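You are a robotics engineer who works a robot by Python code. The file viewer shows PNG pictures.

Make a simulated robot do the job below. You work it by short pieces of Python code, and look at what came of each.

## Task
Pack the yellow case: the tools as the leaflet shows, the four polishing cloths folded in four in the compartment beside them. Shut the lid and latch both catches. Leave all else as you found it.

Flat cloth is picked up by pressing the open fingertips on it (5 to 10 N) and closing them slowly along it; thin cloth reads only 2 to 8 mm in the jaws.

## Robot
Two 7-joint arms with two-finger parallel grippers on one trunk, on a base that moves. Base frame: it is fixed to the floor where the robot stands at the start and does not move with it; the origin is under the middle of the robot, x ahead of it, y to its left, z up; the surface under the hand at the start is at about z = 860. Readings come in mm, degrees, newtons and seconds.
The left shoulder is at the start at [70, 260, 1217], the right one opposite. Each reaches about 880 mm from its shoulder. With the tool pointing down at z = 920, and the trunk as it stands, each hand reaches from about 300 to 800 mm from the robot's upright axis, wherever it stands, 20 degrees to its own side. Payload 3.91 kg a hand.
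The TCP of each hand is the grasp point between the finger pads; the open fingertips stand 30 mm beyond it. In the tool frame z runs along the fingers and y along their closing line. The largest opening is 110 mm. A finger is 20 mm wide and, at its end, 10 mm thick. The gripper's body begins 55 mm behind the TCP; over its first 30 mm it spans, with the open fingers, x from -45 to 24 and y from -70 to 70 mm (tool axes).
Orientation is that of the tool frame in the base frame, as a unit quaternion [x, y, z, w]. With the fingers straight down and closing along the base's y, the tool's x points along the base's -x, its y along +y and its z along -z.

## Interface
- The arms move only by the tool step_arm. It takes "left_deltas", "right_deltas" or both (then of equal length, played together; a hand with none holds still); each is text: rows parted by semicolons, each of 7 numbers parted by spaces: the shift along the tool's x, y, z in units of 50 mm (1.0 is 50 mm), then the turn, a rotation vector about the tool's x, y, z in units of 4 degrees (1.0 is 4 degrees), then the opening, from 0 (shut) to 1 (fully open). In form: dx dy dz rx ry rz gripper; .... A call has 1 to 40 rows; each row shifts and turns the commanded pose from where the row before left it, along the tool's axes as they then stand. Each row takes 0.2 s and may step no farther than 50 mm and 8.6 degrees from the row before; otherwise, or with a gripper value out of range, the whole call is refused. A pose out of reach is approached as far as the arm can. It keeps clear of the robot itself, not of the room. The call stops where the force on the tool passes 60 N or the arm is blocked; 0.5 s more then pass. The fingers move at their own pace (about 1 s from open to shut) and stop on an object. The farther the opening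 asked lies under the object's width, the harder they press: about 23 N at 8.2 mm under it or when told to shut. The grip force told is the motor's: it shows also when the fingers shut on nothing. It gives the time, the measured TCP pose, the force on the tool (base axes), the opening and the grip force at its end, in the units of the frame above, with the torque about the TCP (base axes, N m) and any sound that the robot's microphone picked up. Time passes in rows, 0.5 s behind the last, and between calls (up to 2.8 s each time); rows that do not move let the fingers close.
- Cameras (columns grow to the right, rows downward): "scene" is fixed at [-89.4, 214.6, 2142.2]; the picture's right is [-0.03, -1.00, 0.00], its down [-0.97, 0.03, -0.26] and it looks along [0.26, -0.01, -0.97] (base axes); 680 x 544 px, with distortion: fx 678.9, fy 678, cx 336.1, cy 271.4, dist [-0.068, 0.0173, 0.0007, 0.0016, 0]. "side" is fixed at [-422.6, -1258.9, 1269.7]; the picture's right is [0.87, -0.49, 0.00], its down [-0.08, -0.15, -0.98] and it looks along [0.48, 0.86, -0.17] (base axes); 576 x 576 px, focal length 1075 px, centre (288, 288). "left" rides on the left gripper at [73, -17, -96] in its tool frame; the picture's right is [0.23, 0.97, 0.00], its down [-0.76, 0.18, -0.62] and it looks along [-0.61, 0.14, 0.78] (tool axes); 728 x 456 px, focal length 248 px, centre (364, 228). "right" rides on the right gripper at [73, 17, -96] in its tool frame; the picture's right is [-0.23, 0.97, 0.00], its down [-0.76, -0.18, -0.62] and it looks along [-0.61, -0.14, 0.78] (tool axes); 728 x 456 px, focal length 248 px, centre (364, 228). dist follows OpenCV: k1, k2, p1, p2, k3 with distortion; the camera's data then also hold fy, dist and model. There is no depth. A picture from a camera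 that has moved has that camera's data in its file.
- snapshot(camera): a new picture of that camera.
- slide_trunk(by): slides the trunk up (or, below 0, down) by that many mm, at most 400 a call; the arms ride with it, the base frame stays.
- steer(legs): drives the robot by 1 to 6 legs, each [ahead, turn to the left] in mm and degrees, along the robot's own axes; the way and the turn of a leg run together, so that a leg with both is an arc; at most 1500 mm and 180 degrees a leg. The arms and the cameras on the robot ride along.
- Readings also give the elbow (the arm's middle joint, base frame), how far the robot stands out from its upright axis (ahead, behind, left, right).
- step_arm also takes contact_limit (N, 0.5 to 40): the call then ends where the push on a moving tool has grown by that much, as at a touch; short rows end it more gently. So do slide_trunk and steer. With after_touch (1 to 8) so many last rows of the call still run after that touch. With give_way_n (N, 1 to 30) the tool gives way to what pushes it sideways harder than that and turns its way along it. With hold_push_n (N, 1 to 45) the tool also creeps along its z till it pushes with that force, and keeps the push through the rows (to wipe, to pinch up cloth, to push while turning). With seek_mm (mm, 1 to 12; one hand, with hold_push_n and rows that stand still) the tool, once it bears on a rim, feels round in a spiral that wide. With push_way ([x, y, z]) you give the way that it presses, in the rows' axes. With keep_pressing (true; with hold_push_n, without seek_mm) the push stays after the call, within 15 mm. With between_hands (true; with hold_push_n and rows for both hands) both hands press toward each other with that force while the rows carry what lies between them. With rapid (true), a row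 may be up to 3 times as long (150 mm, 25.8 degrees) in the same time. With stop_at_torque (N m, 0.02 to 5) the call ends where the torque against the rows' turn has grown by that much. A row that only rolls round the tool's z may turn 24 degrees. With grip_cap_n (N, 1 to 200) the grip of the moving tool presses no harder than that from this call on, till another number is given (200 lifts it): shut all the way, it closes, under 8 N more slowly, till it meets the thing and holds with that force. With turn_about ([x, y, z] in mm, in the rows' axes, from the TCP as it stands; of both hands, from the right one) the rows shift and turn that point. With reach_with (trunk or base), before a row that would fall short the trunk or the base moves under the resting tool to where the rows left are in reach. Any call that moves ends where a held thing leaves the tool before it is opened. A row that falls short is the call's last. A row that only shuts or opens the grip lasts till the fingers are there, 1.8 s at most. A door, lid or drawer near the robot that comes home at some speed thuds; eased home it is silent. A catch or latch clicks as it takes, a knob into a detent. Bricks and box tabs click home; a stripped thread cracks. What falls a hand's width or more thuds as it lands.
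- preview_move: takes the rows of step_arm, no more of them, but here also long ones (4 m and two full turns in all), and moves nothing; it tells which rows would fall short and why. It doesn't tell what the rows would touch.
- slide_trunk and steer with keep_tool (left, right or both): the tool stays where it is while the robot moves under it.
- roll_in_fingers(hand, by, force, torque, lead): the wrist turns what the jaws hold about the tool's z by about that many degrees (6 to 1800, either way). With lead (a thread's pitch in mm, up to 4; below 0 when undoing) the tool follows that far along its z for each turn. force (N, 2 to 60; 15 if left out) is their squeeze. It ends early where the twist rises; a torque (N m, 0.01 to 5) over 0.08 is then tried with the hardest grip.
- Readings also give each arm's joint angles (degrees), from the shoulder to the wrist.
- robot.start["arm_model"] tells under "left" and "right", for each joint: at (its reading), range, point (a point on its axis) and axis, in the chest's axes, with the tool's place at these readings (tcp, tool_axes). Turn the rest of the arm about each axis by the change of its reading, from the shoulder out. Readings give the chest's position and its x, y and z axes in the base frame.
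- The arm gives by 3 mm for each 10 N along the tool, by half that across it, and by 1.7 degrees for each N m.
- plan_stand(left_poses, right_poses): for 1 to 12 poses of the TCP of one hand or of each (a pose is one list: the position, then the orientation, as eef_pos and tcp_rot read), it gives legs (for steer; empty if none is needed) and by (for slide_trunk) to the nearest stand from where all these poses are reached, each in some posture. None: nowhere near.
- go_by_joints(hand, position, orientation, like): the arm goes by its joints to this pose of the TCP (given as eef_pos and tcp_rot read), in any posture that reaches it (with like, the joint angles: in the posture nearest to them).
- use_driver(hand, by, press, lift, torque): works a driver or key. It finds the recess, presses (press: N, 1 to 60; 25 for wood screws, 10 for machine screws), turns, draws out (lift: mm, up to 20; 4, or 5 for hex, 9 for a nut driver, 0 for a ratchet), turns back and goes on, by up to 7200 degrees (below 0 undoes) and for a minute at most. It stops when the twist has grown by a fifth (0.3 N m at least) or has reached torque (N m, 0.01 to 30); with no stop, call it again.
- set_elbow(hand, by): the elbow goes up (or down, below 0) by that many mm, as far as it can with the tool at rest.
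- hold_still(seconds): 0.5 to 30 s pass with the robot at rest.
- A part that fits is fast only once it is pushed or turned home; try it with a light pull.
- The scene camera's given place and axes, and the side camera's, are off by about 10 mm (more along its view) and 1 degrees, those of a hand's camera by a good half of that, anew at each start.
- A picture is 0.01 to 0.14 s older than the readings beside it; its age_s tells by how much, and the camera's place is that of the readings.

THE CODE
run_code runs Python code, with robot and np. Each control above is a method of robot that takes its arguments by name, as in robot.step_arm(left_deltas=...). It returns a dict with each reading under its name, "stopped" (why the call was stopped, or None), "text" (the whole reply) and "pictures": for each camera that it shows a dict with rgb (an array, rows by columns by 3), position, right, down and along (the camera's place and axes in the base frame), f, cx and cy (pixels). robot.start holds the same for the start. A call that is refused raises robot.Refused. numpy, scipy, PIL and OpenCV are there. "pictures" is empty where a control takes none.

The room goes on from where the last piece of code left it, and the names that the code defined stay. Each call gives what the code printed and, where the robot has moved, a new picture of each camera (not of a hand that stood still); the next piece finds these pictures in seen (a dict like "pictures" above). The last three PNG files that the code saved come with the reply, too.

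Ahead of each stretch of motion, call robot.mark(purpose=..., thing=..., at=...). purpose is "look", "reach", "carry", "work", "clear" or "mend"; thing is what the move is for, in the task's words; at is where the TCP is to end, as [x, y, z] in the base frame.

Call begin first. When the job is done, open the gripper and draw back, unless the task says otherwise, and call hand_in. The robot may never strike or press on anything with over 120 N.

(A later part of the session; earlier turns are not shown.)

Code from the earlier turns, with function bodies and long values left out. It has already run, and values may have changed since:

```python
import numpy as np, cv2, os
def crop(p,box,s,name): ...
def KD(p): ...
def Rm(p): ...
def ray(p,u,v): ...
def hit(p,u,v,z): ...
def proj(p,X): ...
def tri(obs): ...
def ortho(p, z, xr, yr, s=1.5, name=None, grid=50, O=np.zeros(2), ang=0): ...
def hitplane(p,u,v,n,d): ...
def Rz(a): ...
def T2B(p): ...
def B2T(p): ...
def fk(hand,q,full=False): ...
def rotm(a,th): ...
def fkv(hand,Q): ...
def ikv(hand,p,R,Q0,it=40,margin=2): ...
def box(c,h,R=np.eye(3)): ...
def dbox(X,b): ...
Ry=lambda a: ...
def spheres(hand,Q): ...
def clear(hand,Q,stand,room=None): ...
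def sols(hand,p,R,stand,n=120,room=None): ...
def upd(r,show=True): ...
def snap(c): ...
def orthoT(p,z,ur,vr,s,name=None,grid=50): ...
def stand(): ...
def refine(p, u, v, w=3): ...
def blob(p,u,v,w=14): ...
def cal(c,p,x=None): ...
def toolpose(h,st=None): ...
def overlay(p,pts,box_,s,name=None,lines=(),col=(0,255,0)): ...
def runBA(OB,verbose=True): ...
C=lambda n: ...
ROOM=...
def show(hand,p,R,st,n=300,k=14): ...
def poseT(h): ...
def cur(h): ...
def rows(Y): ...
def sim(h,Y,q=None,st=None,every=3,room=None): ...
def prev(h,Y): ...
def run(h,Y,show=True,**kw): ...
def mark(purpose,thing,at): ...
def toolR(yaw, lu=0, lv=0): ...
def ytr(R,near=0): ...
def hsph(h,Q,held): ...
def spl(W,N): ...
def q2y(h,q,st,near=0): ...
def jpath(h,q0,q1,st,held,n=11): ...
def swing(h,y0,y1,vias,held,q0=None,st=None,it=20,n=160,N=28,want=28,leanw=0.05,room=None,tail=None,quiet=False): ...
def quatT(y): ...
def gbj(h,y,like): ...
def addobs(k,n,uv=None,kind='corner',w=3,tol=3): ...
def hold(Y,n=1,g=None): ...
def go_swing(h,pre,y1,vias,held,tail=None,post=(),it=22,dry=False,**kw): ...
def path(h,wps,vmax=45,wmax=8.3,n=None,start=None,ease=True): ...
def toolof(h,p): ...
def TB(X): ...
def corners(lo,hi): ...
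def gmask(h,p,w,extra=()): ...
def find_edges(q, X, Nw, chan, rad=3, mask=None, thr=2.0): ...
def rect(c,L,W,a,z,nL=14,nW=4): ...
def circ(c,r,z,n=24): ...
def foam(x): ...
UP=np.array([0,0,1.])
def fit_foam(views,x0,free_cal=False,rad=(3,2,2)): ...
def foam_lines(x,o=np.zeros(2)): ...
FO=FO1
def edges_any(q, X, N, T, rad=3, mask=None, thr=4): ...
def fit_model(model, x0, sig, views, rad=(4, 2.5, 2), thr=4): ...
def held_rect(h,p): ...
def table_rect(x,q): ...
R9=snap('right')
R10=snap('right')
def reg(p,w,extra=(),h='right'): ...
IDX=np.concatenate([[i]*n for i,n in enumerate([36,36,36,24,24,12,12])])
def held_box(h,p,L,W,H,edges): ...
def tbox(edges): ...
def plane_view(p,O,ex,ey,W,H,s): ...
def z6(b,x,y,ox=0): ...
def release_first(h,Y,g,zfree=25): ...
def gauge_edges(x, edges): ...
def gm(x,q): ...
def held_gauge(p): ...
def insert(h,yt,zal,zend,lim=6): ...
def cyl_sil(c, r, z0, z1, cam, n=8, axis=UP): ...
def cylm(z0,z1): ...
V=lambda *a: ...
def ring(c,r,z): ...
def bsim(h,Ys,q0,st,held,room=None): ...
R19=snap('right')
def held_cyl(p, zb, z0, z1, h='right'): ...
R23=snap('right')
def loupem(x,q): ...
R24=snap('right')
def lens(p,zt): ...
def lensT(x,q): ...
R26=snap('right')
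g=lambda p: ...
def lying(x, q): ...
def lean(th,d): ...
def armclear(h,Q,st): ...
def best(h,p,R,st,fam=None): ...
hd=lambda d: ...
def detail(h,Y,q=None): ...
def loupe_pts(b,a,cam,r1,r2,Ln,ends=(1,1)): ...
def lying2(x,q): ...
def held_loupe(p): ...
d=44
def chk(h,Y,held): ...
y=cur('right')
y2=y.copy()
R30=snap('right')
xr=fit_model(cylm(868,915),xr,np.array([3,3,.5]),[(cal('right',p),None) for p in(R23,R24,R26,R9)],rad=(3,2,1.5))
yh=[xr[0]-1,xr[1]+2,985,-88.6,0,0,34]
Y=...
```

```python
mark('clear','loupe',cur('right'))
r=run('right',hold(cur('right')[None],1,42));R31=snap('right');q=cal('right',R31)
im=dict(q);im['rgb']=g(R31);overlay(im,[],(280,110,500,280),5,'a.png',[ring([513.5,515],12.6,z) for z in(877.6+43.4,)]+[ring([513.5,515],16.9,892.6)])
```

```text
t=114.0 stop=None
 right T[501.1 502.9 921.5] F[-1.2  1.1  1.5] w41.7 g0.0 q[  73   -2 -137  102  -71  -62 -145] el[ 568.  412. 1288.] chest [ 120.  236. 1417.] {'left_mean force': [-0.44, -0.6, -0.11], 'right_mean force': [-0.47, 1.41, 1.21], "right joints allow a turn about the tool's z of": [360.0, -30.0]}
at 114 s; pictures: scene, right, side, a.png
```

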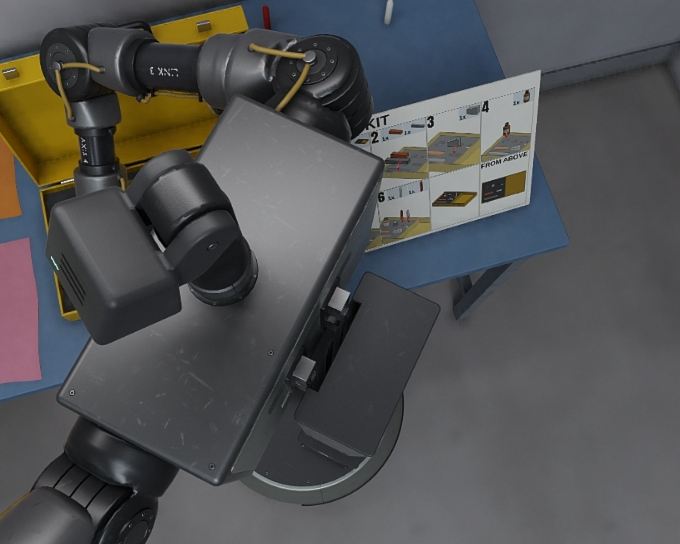

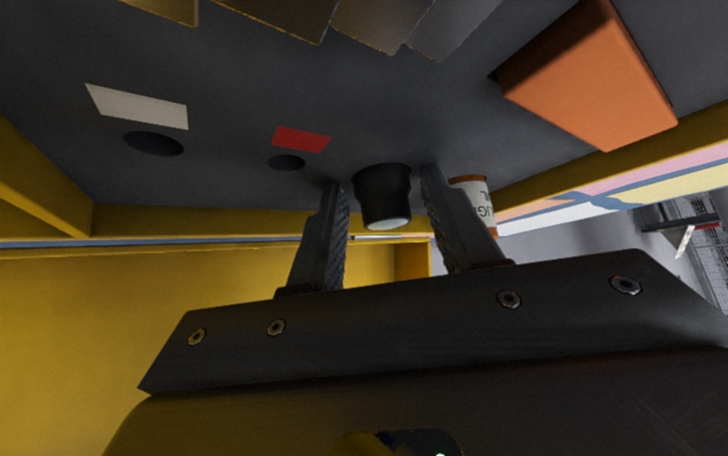

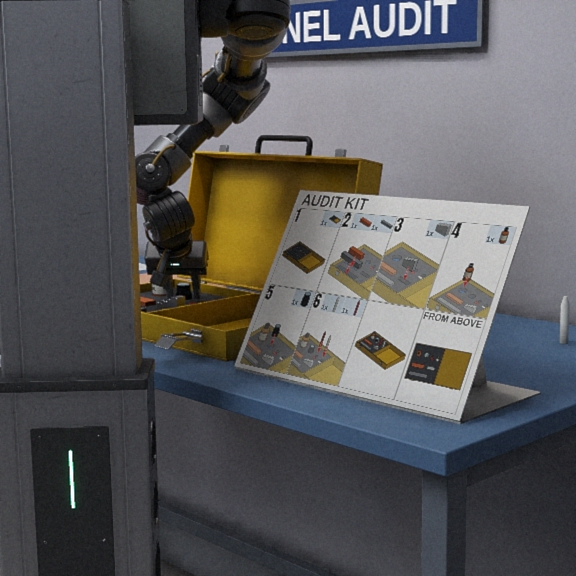

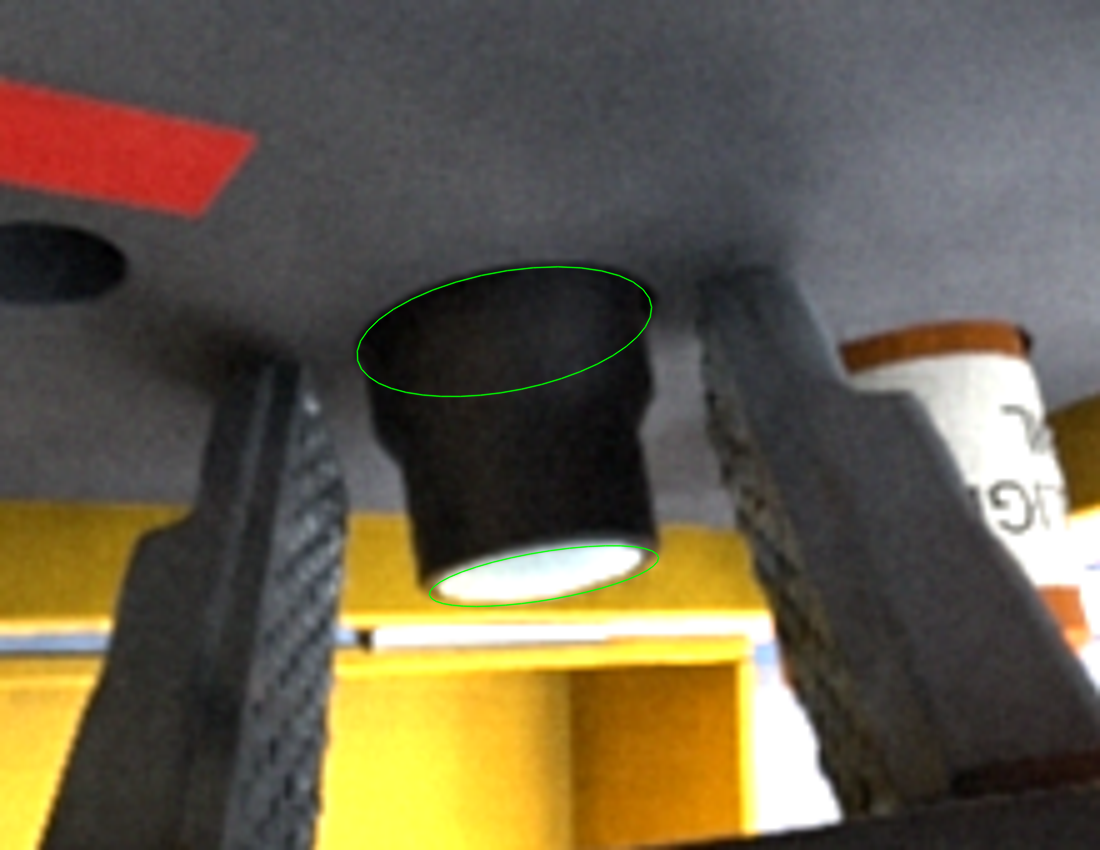

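```python
mark('reach','red marker',yh)
Y=path('right',[[498,499,960,42,26,26,42],[497,496,1040,28,17,24,42],[540,480,1200,-5,2,24,40],[680,410,1285,-38,-5,26,38],[812,290,1190,-65,-3,22,36],[852,170,1050,-83,0,8,34],yh],wmax=7.8)
r=run('right',Y);R32=snap('right');print(cur('right').round(2));q=cal('right',R32)
xr2=fit_model(cylm(866,918),xr,np.array([1,1,.3]),[(q,None)]+[(cal('right',p),None) for p in(R23,R24)],rad=(3,2,1.5))
overlay(q,[],(310,70,450,220),6,'a.png',[ring(xr2,xr2[2],z) for z in(861.3,925)]+[ring(xr2,3,941)])
```

```text
t=119.5 stop=None
 right T[857.8 121.  985.5] F[0.  0.  0.2] w35.7 g0.2 q[  86   73 -124   80  -53    5 -123] el[ 720.  -10. 1391.] chest [ 121.  235. 1417.] {"right joints allow a turn about the tool's z of": [300.0, -50.0]}
[857.84 120.96 985.5  -88.31  -0.02  -0.16  34.  ]
fit [856.74 117.53   6.81] sd [0.06 0.04 0.02] rms 0.3 [16, 16, 16]
at 120 s; pictures: scene, right, side, a.png
```

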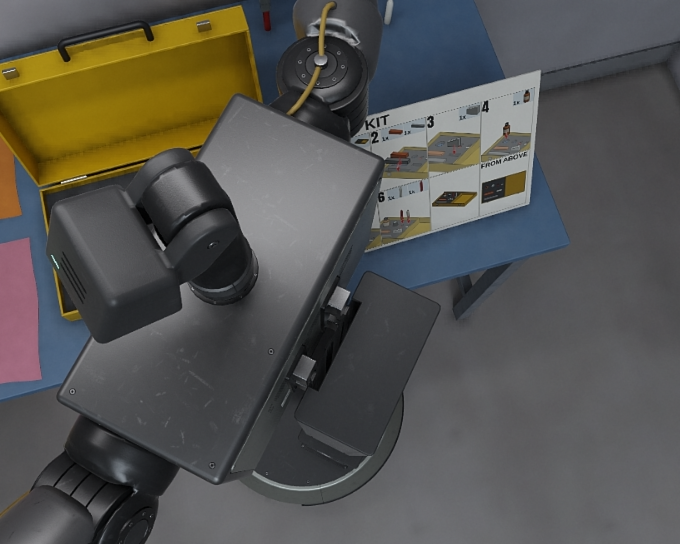

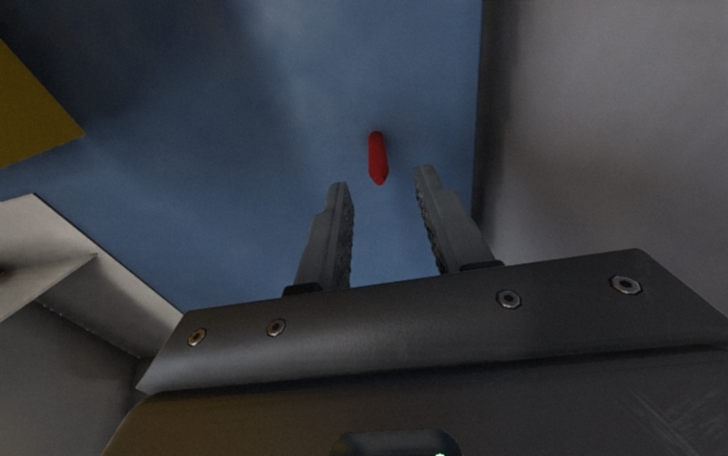

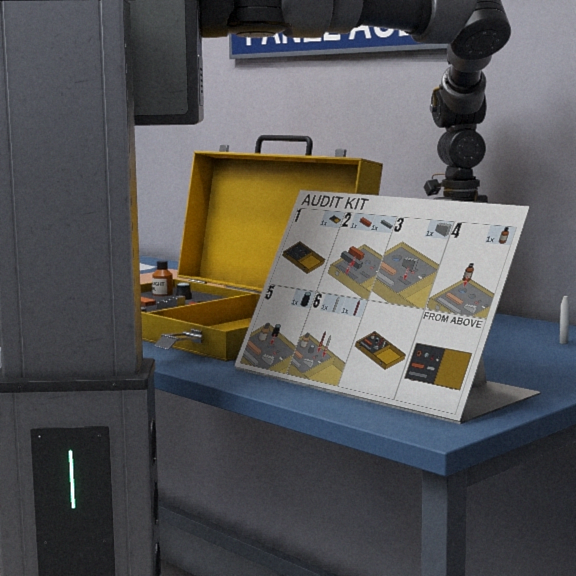

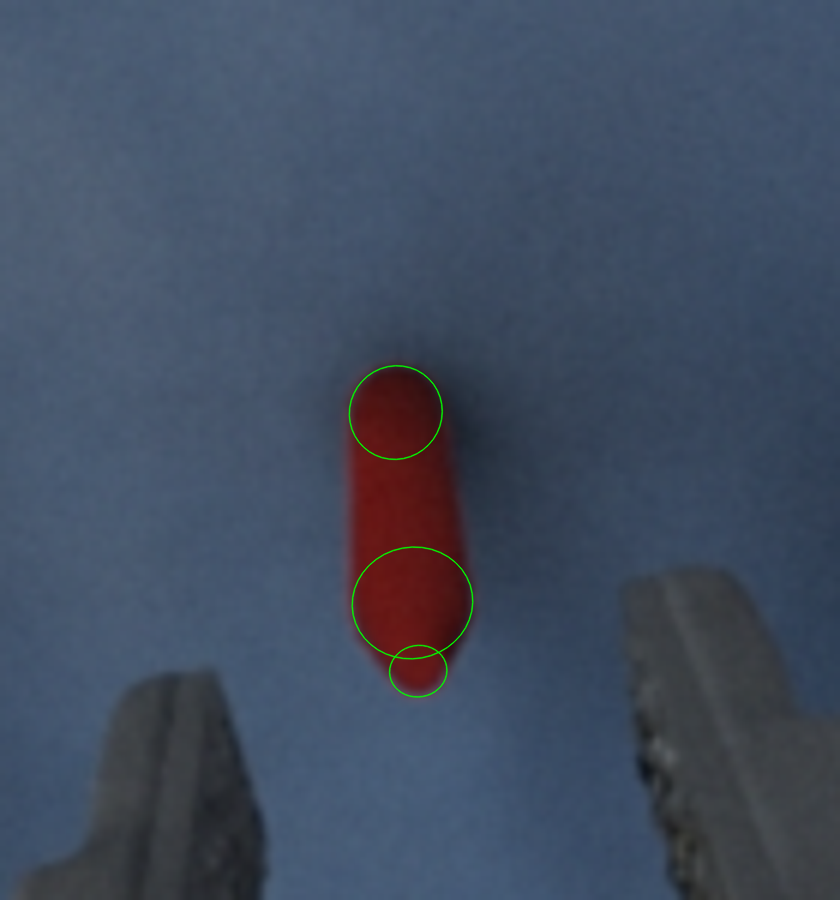

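```python
yg=[857.1,117.5,918,-88.6,0,0,26]
mark('reach','red marker',yg)
r=run('right',hold(path('right',[[857.1,117.5,960,-88.6,0,0,30],yg],vmax=22),1,0));R33=snap('right');GG=cur('right');print(GG.round(2))
MH=[(0,18,15,18),(0,-18,15,18),(0,0,46,13)]
yh=[515.1,462,962,-88.6,0,0,0]
Y=path('right',[[GG[0],GG[1]+2,965],[848,190,1080,None,0,12],[805,300,1205,None,-3,23],[680,405,1296,None,-5,25],[545,445,1205,None,-5,15],[516,460,1040,None,0,3],yh])
chk('right',Y,MH)
for pp in(R33,): xb=fit_model(held_cyl(pp,56.5,35,52),[0,0,6.8],np.array([2,1,.3]),[(cal('right',pp),None)],rad=(3,2))
```

```text
t=121.6 stop=None
 right T[857.  118.  918.1] F[ 0.1 -0.1  0.1] w12.9 g23.4 q[  74   68 -124   72  -41    7 -122] el[ 725.   17. 1354.] chest [ 121.  235. 1417.] {"right joints allow a turn about the tool's z of": [310.0, -60.0]}
[857.   117.98 918.1  -88.79   0.11   0.23   0.  ]
23 rows; margin [30, 30, 31, 28, 25, 23, 20, 19, 17, 16, 14, 13, 13, 14, 15, 14, 12, 12, 15, 15, 15, 17, 19, 21] 
clear [-1, 21, 32, 34, 38, 42, 49, 58, 71, 71, 55, 47, 39, 43, 44, 55, 63, 67, 54, 39, 37, 30, 13, -9] 
maxdq [4, 7, 6, 4, 4, 3, 4, 5, 6, 7, 7, 8, 9, 9, 8, 7, 6, 5, 5, 5, 6, 7, 3] [  79.   19. -116.  104.  -63.  -17.  -49.] every row is in reach
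fit [-0.7  -0.24  6.83] sd [0.11 0.05 0.07] rms 0.53 [27]
at 122 s; pictures: scene, right, side
```

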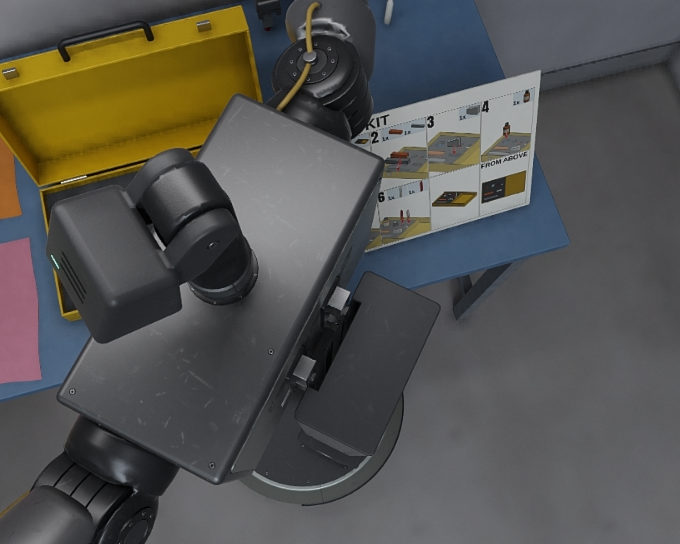

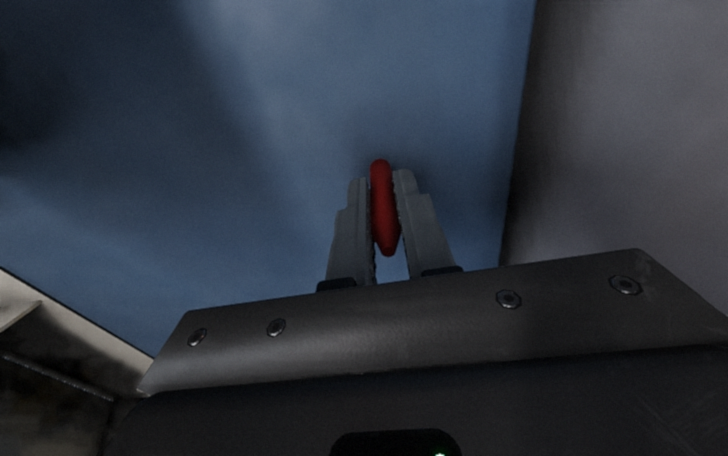

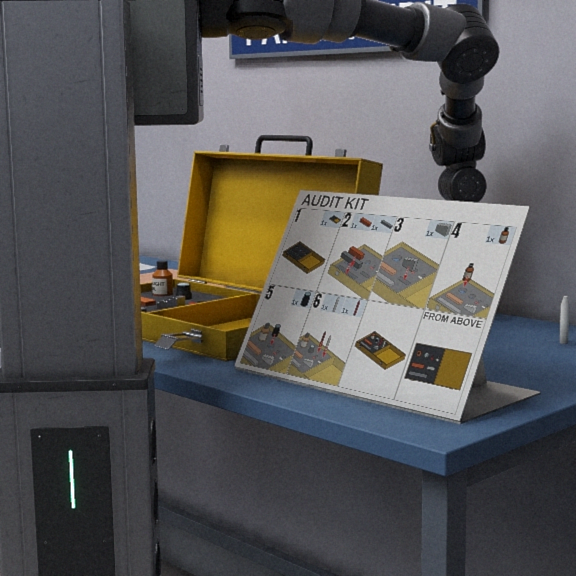

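```python
yh=[515.0,462.8,962,-88.6,0,0,0]
Y=path('right',[[GG[0],GG[1]+2,965],[848,190,1080,None,0,12],[805,300,1205,None,-3,23],[680,405,1296,None,-5,25],[545,445,1205,None,-5,15],[516,461,1040,None,0,3],yh])
mark('carry','red marker',[515,462.8,934])
r=run('right',Y);R34=snap('right');print(cur('right').round(2));q=cal('right',R34)
xb=fit_model(held_cyl(R34,56.5,35,52),[0,0,6.8],np.array([2,1,.3]),[(q,None)],rad=(3,2))
def hole(i):
    def model(x,q):
        X,N=circ(x[:2],FO[16+3*i],892.6,32);return TB(X),TB(np.cross(N,UP))
    return model
m=gmask('right',R34,13,[corners([-8,-7,-25],[7,7,57])])
xo=fit_model(hole(2),FO[20:22],np.array([1,1.]),[(q,m)],rad=(2.5,2),thr=2);print(FO[20:22])
overlay(q,held_cyl(R34,56.5,35,52)(xb,q)[0],(300,60,470,230),6,'a.png',foam_lines(FO))
```

```text
t=126.7 stop=None
 right T[513.7 461.9 961.3] F[-0.1  0.   0. ] w12.9 g23.3 q[  78   20 -114  104  -65  -17  -50] el[ 673.  322. 1328.] chest [ 121.  235. 1417.] {"right joints allow a turn about the tool's z of": [220.0, -130.0]}
[513.71 461.94 961.3  -88.47  -0.27  -0.22   0.  ]
fit [-0.01 -0.36  6.79] sd [0.12 0.05 0.07] rms 0.79 [27]
fit [514.71 462.83] sd [0.13 0.08] rms 0.27 [10]
[514.75426305 462.12216546]
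at 127 s; pictures: scene, right, side, a.png
```

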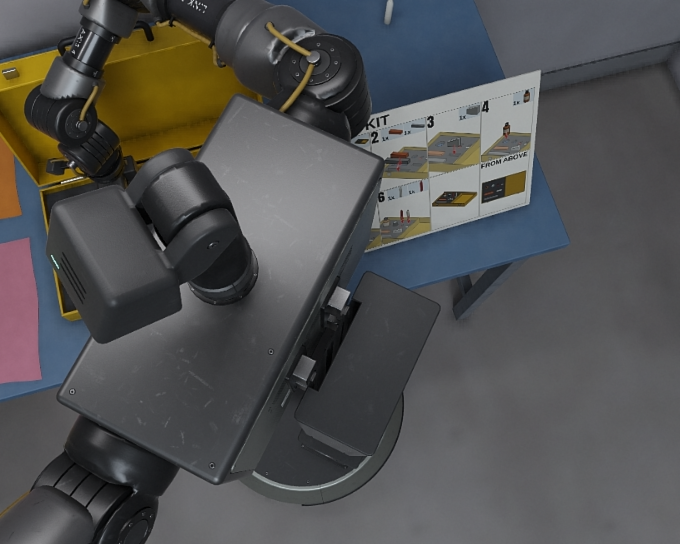

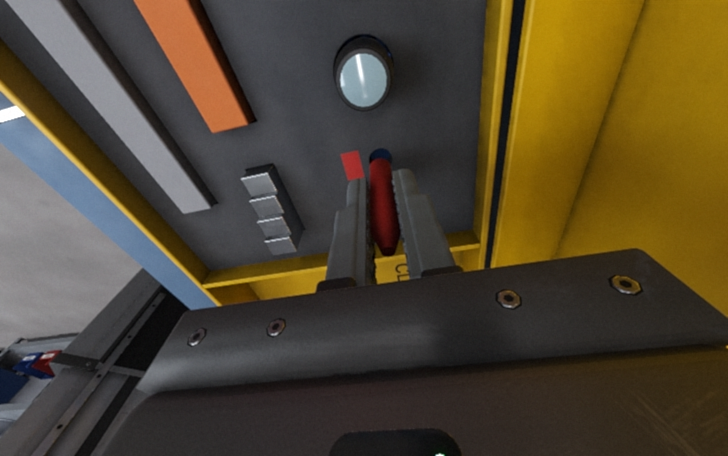

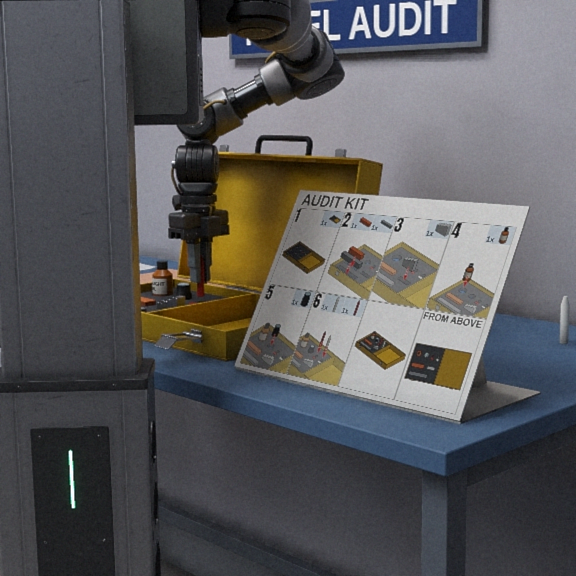

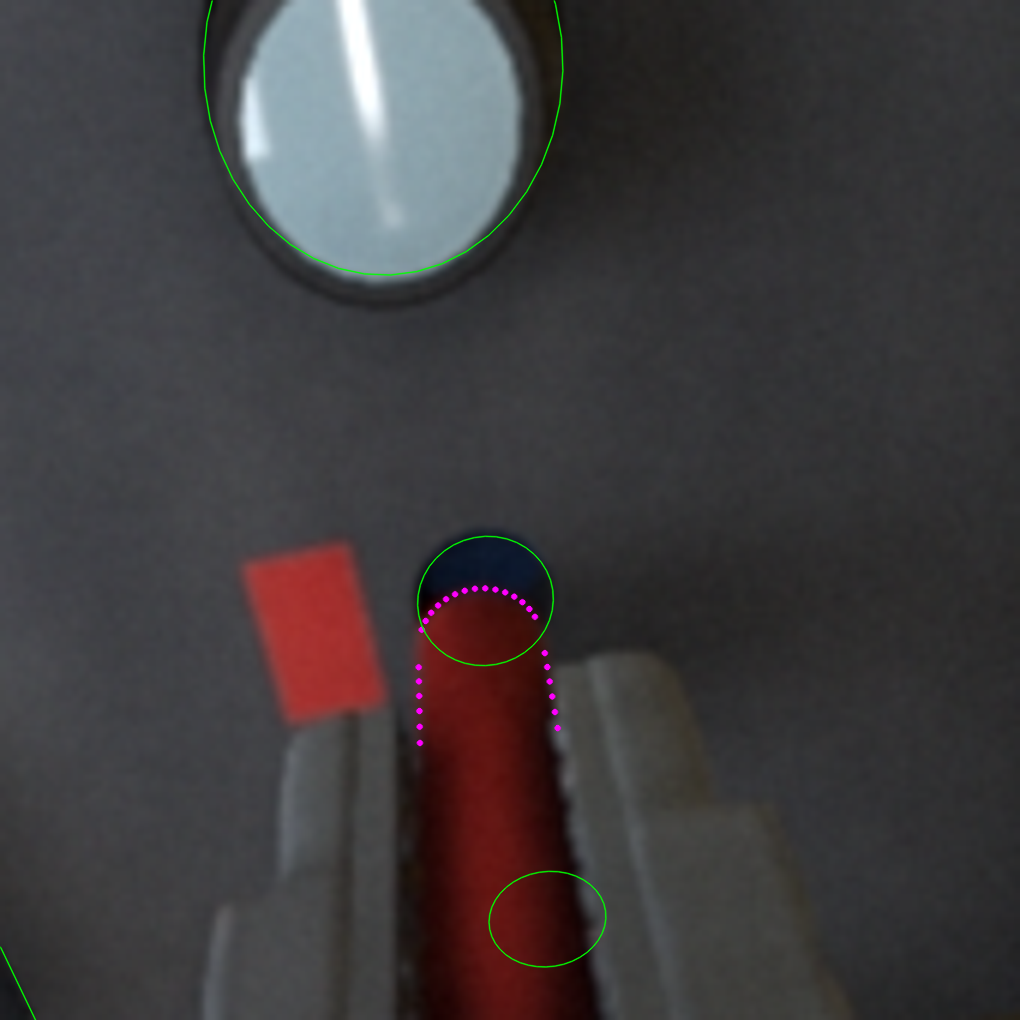

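```python
r=insert('right',[515.1,463.0,0,-88.6,0,0,0],957,930,lim=5)
R35=snap('right');crop(R35,(270,60,500,260),5,'a.png')
```

```text
t=128.8 stop=stopped in row 7 (right hand): the force on the tool changed by as much as was asked; the commanded pose now lies on the row's line, as far along as the tool got
 right T[514.5 463.3 934.2] F[-0.5 -0.8  1. ] w12.9 g22.7 q[  75   19 -115  100  -63  -19  -53] el[ 667.  321. 1309.] chest [ 121.  236. 1417.] {"right joints allow a turn about the tool's z of": [230.0, -130.0], 'stopped in row 7 (right hand)': "the force on the tool changed by as much as was asked; the commanded pose now lies on the row's line, as far along as the tool got"}
[514.46 463.3  934.2  -88.47   0.32  -0.04   0.  ]
at 129 s; pictures: scene, right, side, a.png
```

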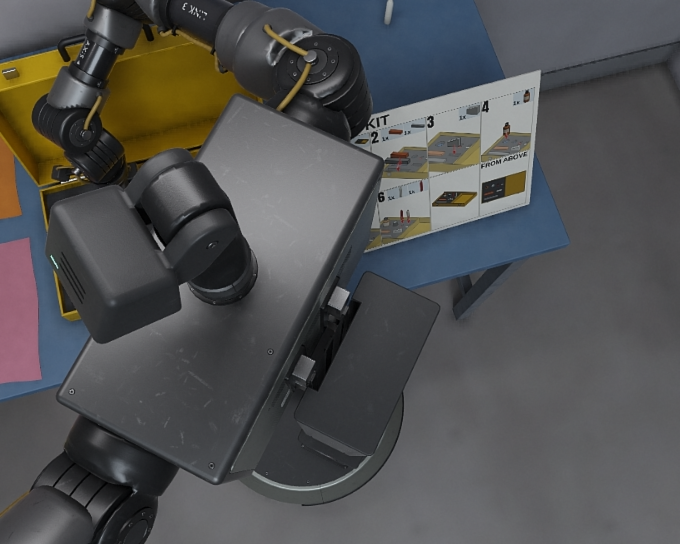

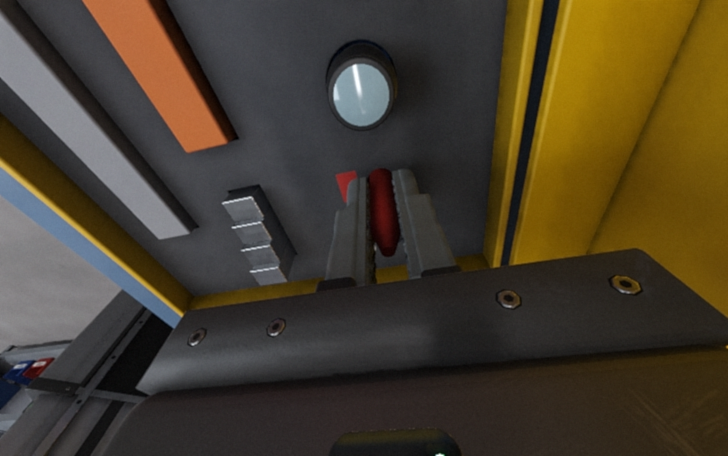

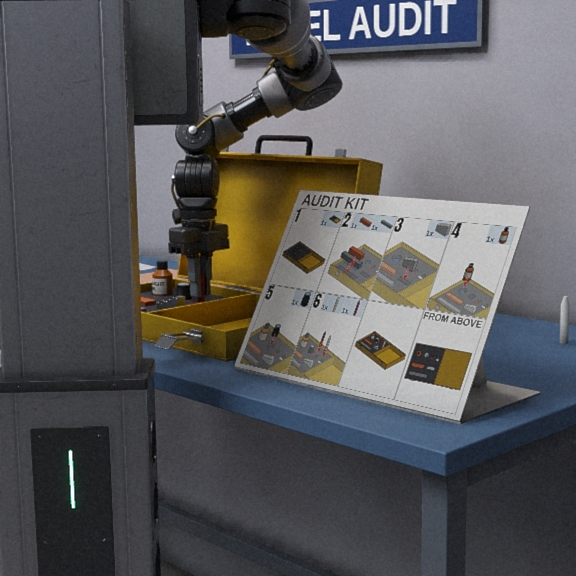

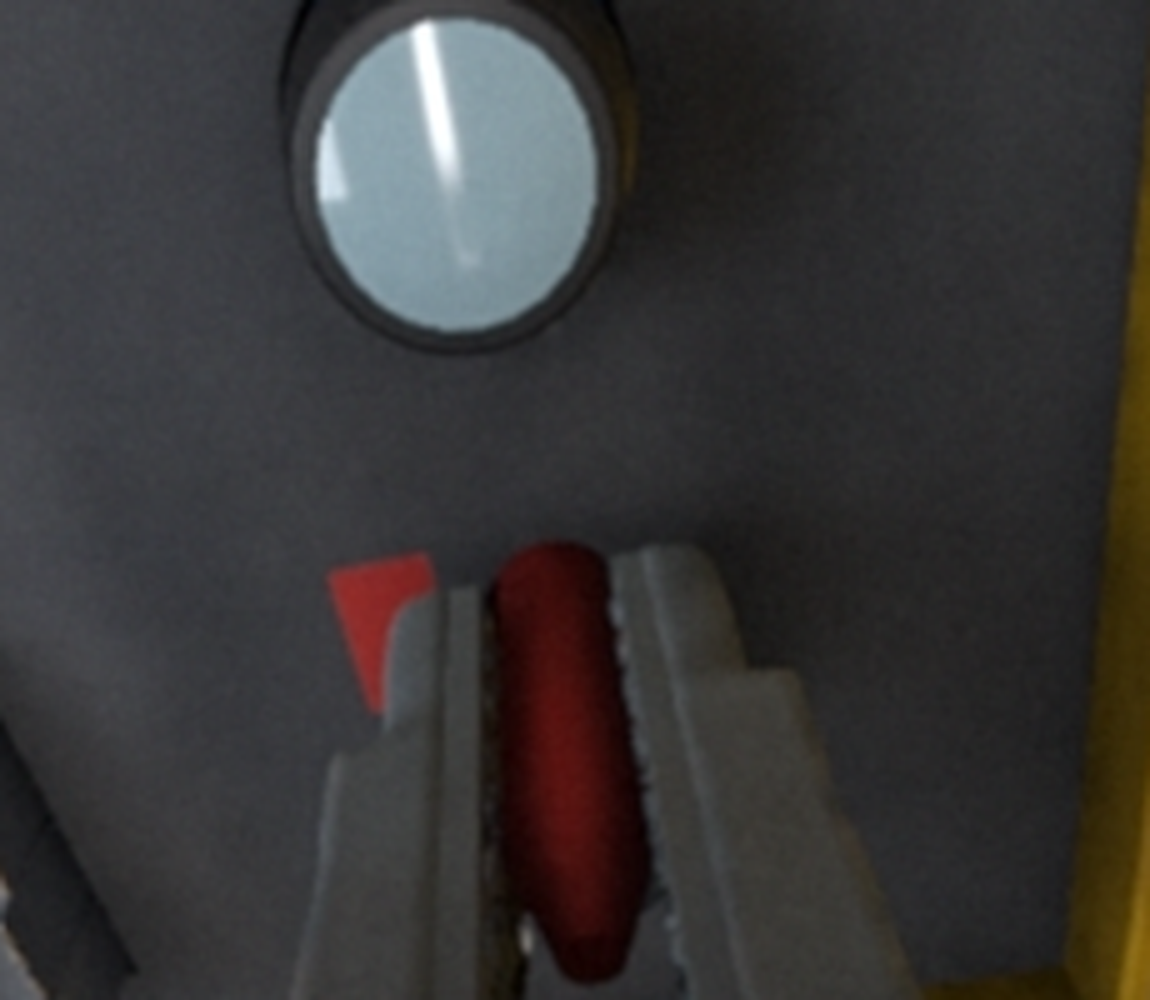

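```python
ROOM['red_in']=box([514.7,462.5,917],[7,7,40]);WH=ROOM.pop('white');y=cur('right')
yh=[812,-137,985,-88.6,0,0,34]
Y=path('right',[[y[0],y[1],998,None,None,None,34],[540,445,1195,None,-4,12],[685,400,1288,None,-4,22],[815,260,1175,None,-2,22],[835,30,1060,None,0,12],yh])
chk('right',Y,[(0,25,15,18),(0,-25,15,18)])
mark('reach','white marker',yh)
```

```text
26 rows; margin [21, 19, 15, 12, 12, 12, 12, 12, 12, 11, 10, 9, 9, 11, 13, 15, 17, 19, 19, 20, 20, 22, 24, 26, 23, 21, 20] 
clear [-11, 0, 16, 33, 37, 44, 62, 57, 49, 42, 54, 56, 43, 42, 56, 67, 69, 64, 60, 57, 55, 54, 54, 58, 64, 72, 77] 
maxdq [3, 6, 6, 6, 5, 5, 6, 7, 8, 9, 10, 9, 8, 7, 7, 6, 6, 6, 5, 5, 5, 5, 4, 4, 5, 3] [  85.   99. -129.   75.  -47.   11. -152.] every row is in reach
at 129 s; pictures: scene, side
```

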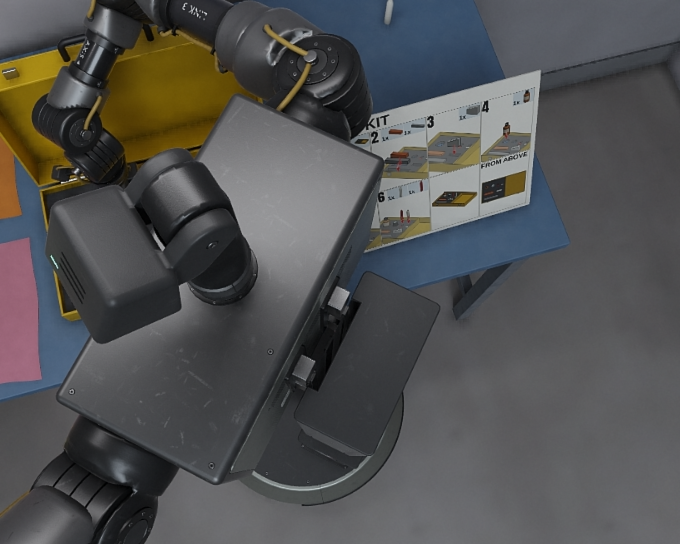

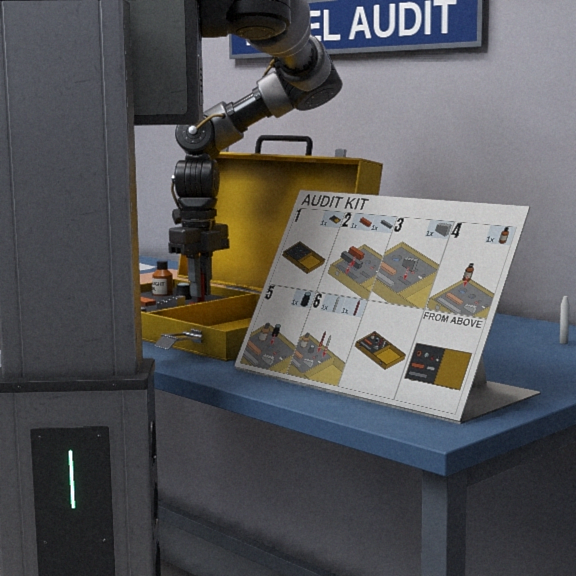

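```python
r=run('right',release_first('right',Y,34));R36=snap('right');print(cur('right').round(2));q=cal('right',R36)
def markm(x,q):
    cam=B2T(q['position']);X,T=cyl_sil(x[:2],x[2],868,918,cam,7)
    a=np.arctan2(cam[1]-x[1],cam[0]-x[0])+np.radians(np.linspace(-55,55,7))
    X=np.vstack([X,np.stack([x[0]+x[2]*np.cos(a),x[1]+x[2]*np.sin(a),861.3+0*a],1)]);T=np.vstack([T,np.stack([-np.sin(a),np.cos(a),0*a],1)])
    return TB(X),TB(T)
xw=fit_model(markm,[812,-139,6.8],np.array([3,3,.3]),[(q,None),(cal('right',R10),None),(cal('right',R19),None)],rad=(4,2.5,1.5))
xw2=fit_model(markm,xw,np.array([3,3,.3]),[(q,None)],rad=(2.5,1.5))
overlay(q,[],(310,70,450,220),6,'a.png',[ring(xw,xw[2],z) for z in(861.3,925)]+[ring(xw,3,941)])
```

```text
t=135.2 stop=None
 right T[ 811.6 -138.7  982.3] F[-0.3  0.3  0.3] w33.9 g0.0 q[  78   98 -126   75  -43   13 -150] el[ 631. -150. 1406.] chest [ 121.  235. 1418.] {"right joints allow a turn about the tool's z of": [350.0, -20.0]}
[ 811.56 -138.65  982.3   -88.47    0.02    0.16   34.  ]
fit [ 811.56 -138.2     6.87] sd [0.05 0.06 0.04] rms 0.98 [21, 7, 14]
fit [ 811.41 -138.79    7.1 ] sd [0.06 0.18 0.07] rms 0.58 [21]
at 135 s; pictures: scene, right, side, a.png
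```

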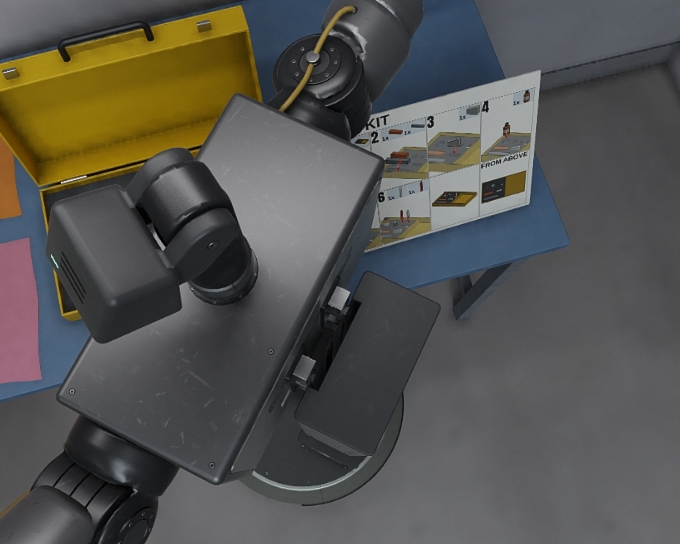

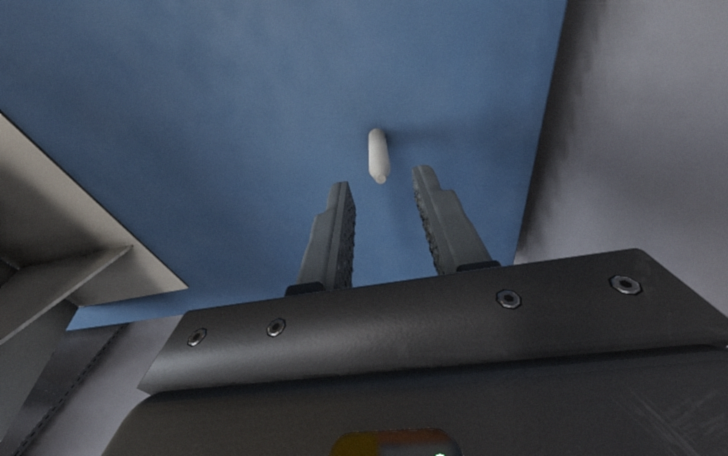

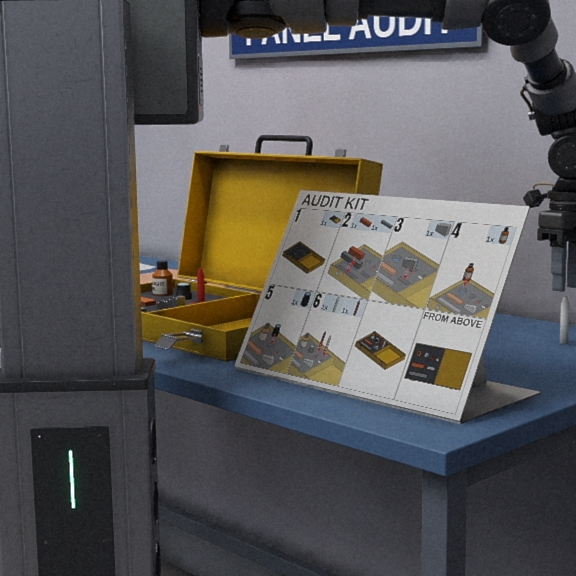

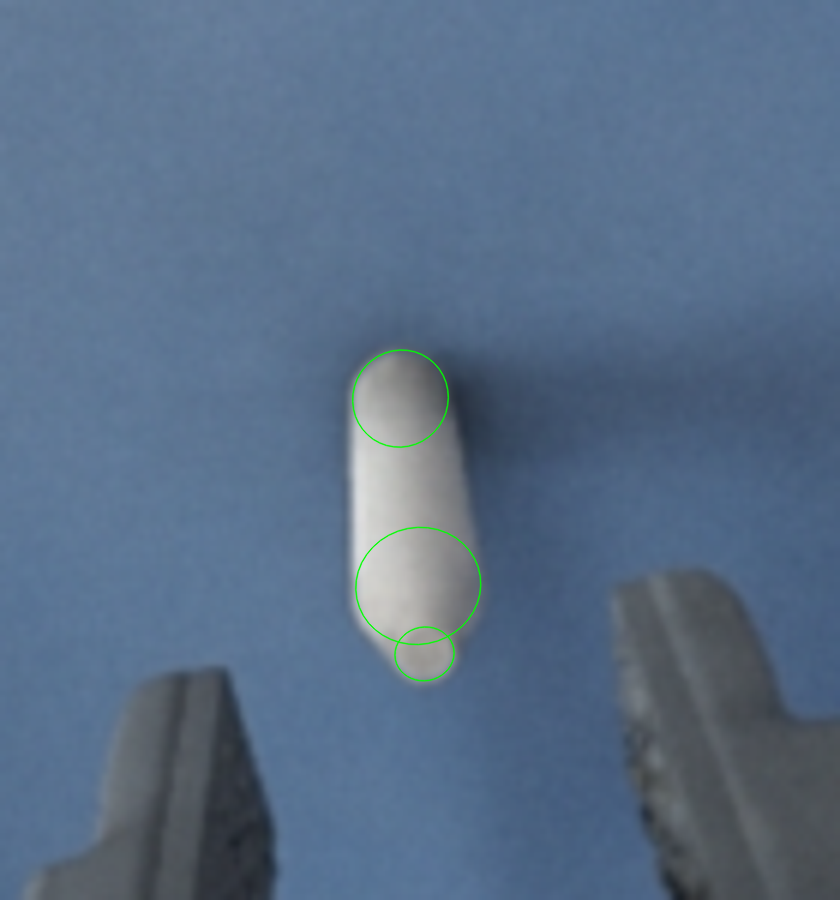

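```python
yg=[811.8,-138.4,918,-88.6,0,0,26]
mark('reach','white marker',yg)
Y=path('right',[[811.8,-138.4,960,-88.6,0,0,30],yg],vmax=22);print(prev('right',Y))
r=run('right',hold(Y,1,0));R37=snap('right');GG=cur('right');print(GG.round(2))
xb=fit_model(held_cyl(R37,56.5,35,52),[0,0,6.8],np.array([2,1,.3]),[(cal('right',R37),None)],rad=(3,2))
yh=[516.3,417,962,-88.6,0,0,0]
Y=path('right',[[GG[0],GG[1]+3,965],[835,60,1075,None,0,14],[812,285,1195,None,-3,25],[680,400,1296,None,-5,27],[545,425,1205,None,-6,16],[517,417,1040,None,0,3],yh])
chk('right',Y,MH)
```

```text
every row is in reach
t=137.0 stop=None
 right T[ 811.1 -137.8  918. ] F[0.2 0.1 0.3] w12.9 g23.2 q[  56   87 -127   68  -21   19 -137] el[ 667. -107. 1378.] chest [ 121.  235. 1417.] {"right joints allow a turn about the tool's z of": [310.0, -30.0]}
[ 811.05 -137.81  918.    -88.63   -0.23    0.11    0.  ]
fit [-1.91 -0.77  7.36] sd [0.22 0.12 0.14] rms 2.55 [27]
27 rows; margin [27, 30, 25, 25, 27, 28, 26, 23, 21, 19, 17, 16, 14, 12, 9, 7, 6, 6, 6, 6, 5, 5, 3, 2, 1, 2, 5, 7] 
clear [-1, 21, 64, 71, 65, 59, 55, 54, 55, 57, 59, 64, 69, 78, 61, 51, 40, 44, 43, 54, 63, 67, 54, 38, 36, 29, 13, -9] 
maxdq [7, 14, 8, 4, 3, 4, 4, 5, 5, 5, 5, 5, 5, 7, 8, 9, 10, 10, 9, 8, 6, 5, 6, 5, 6, 7, 4] [  68.   28. -101.  111.  -77.  -25.  -50.] every row is in reach
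at 137 s; pictures: scene, right, side
```

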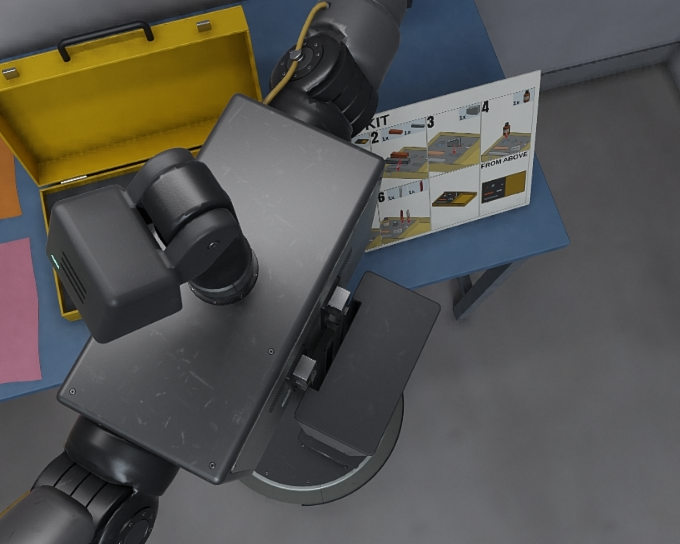

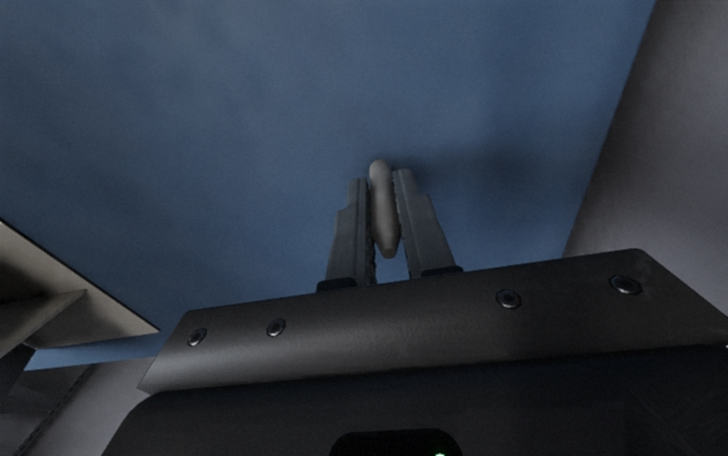

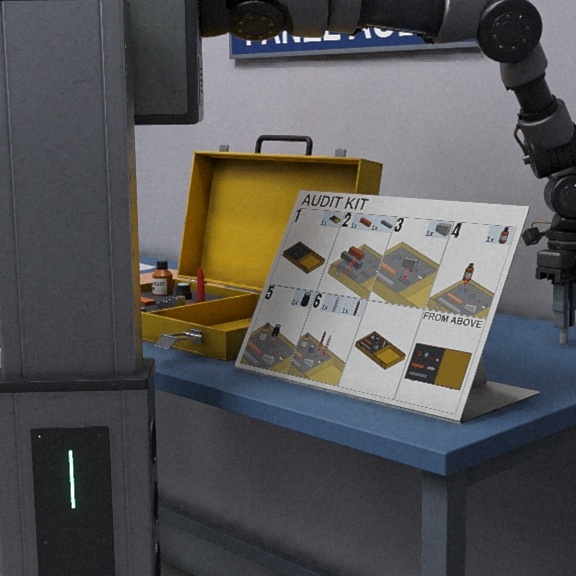

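```python
Y[-1,1]=417.5
mark('carry','white marker',[516.2,417.4,934])
r=run('right',Y);R38=snap('right');print(cur('right').round(2));q=cal('right',R38)
xb=fit_model(held_cyl(R38,56.5,35,52),[-.6,-.3,7.0],np.array([2,1,.1]),[(q,None)],rad=(3,2))
m=gmask('right',R38,13,[corners([-8,-7,-25],[7,7,57])])
xo=fit_model(hole(3),FO[23:25],np.array([1,1.]),[(q,m)],rad=(2.5,2),thr=2);print(FO[23:25])
overlay(q,held_cyl(R38,56.5,35,52)(xb,q)[0],(300,60,470,230),6,'a.png',foam_lines(FO))
```

```text
t=142.9 stop=None
 right T[519.2 418.6 960.9] F[0.1 0.4 0. ] w12.9 g22.7 q[  77   25 -115  112  -65  -22  -48] el[ 690.  292. 1325.] chest [ 121.  236. 1417.] {"right joints allow a turn about the tool's z of": [220.0, -130.0]}
[519.2  418.63 960.9  -88.73   0.32  -0.04   0.  ]
fit [-1.   -0.53  7.  ] sd [0.11 0.06 0.06] rms 1.03 [27]
fit [515.63 416.74] sd [0.11 0.14] rms 0.3 [7]
[515.82529677 416.28852533]
at 143 s; pictures: scene, right, side, a.png
```

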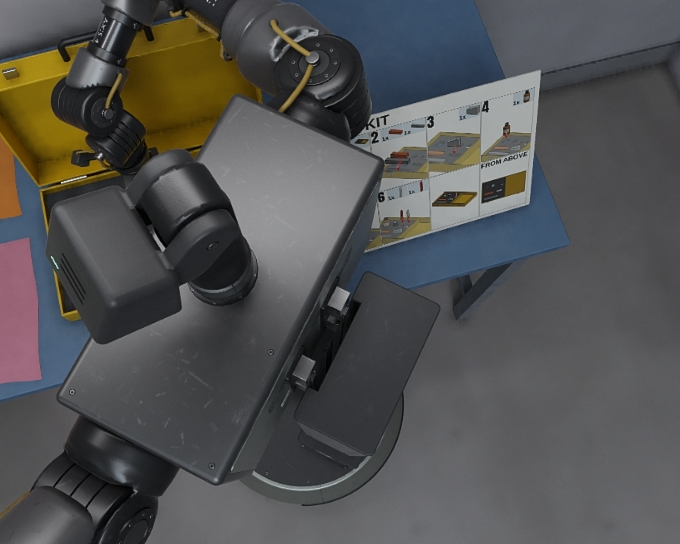

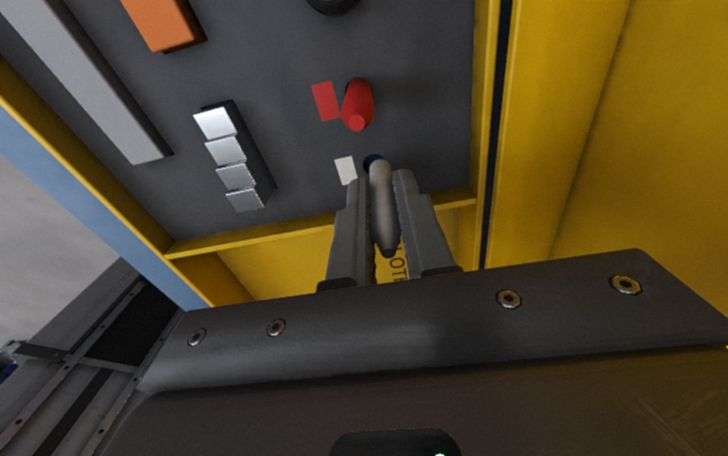

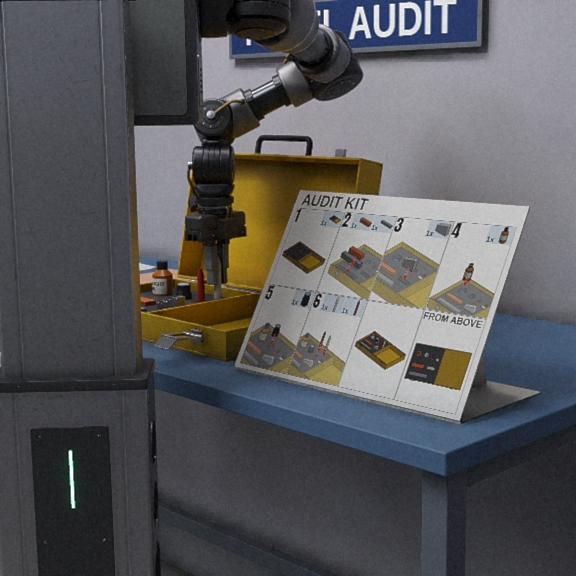

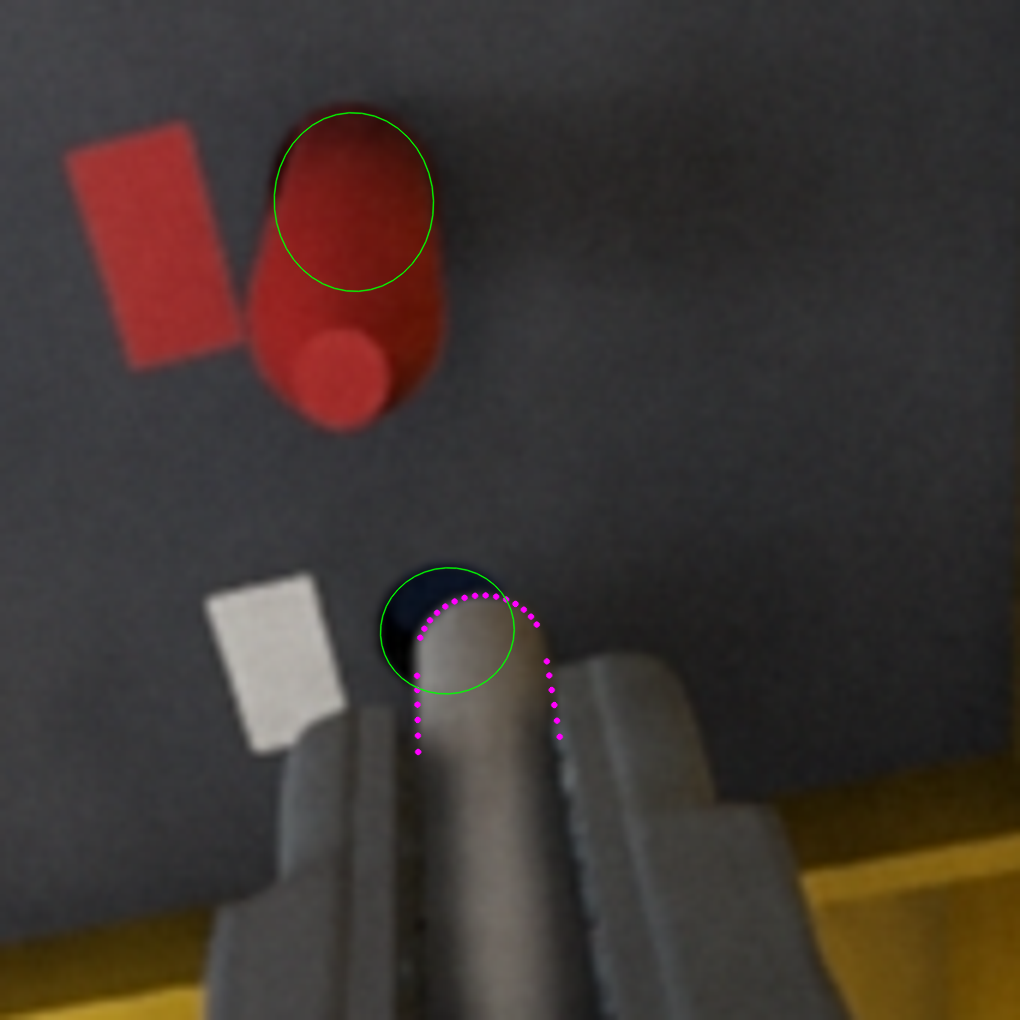

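```python
r=insert('right',[516.0,417.3,0,-88.6,0,0,0],958.5,930,lim=5)
R39=snap('right');crop(R39,(270,60,500,260),5,'a.png')
```

```text
t=145.0 stop=stopped in row 7 (right hand): the force on the tool changed by as much as was asked; the commanded pose now lies on the row's line, as far along as the tool got
 right T[515.8 418.  934.1] F[-0.2 -0.   0.9] w12.9 g22.7 q[  74   25 -116  108  -63  -24  -51] el[ 684.  289. 1305.] chest [ 121.  236. 1416.] {"right joints allow a turn about the tool's z of": [230.0, -130.0], 'stopped in row 7 (right hand)': "the force on the tool changed by as much as was asked; the commanded pose now lies on the row's line, as far along as the tool got"}
[515.75 418.05 934.1  -88.73  -0.32   0.04   0.  ]
at 145 s; pictures: scene, right, side, a.png
```

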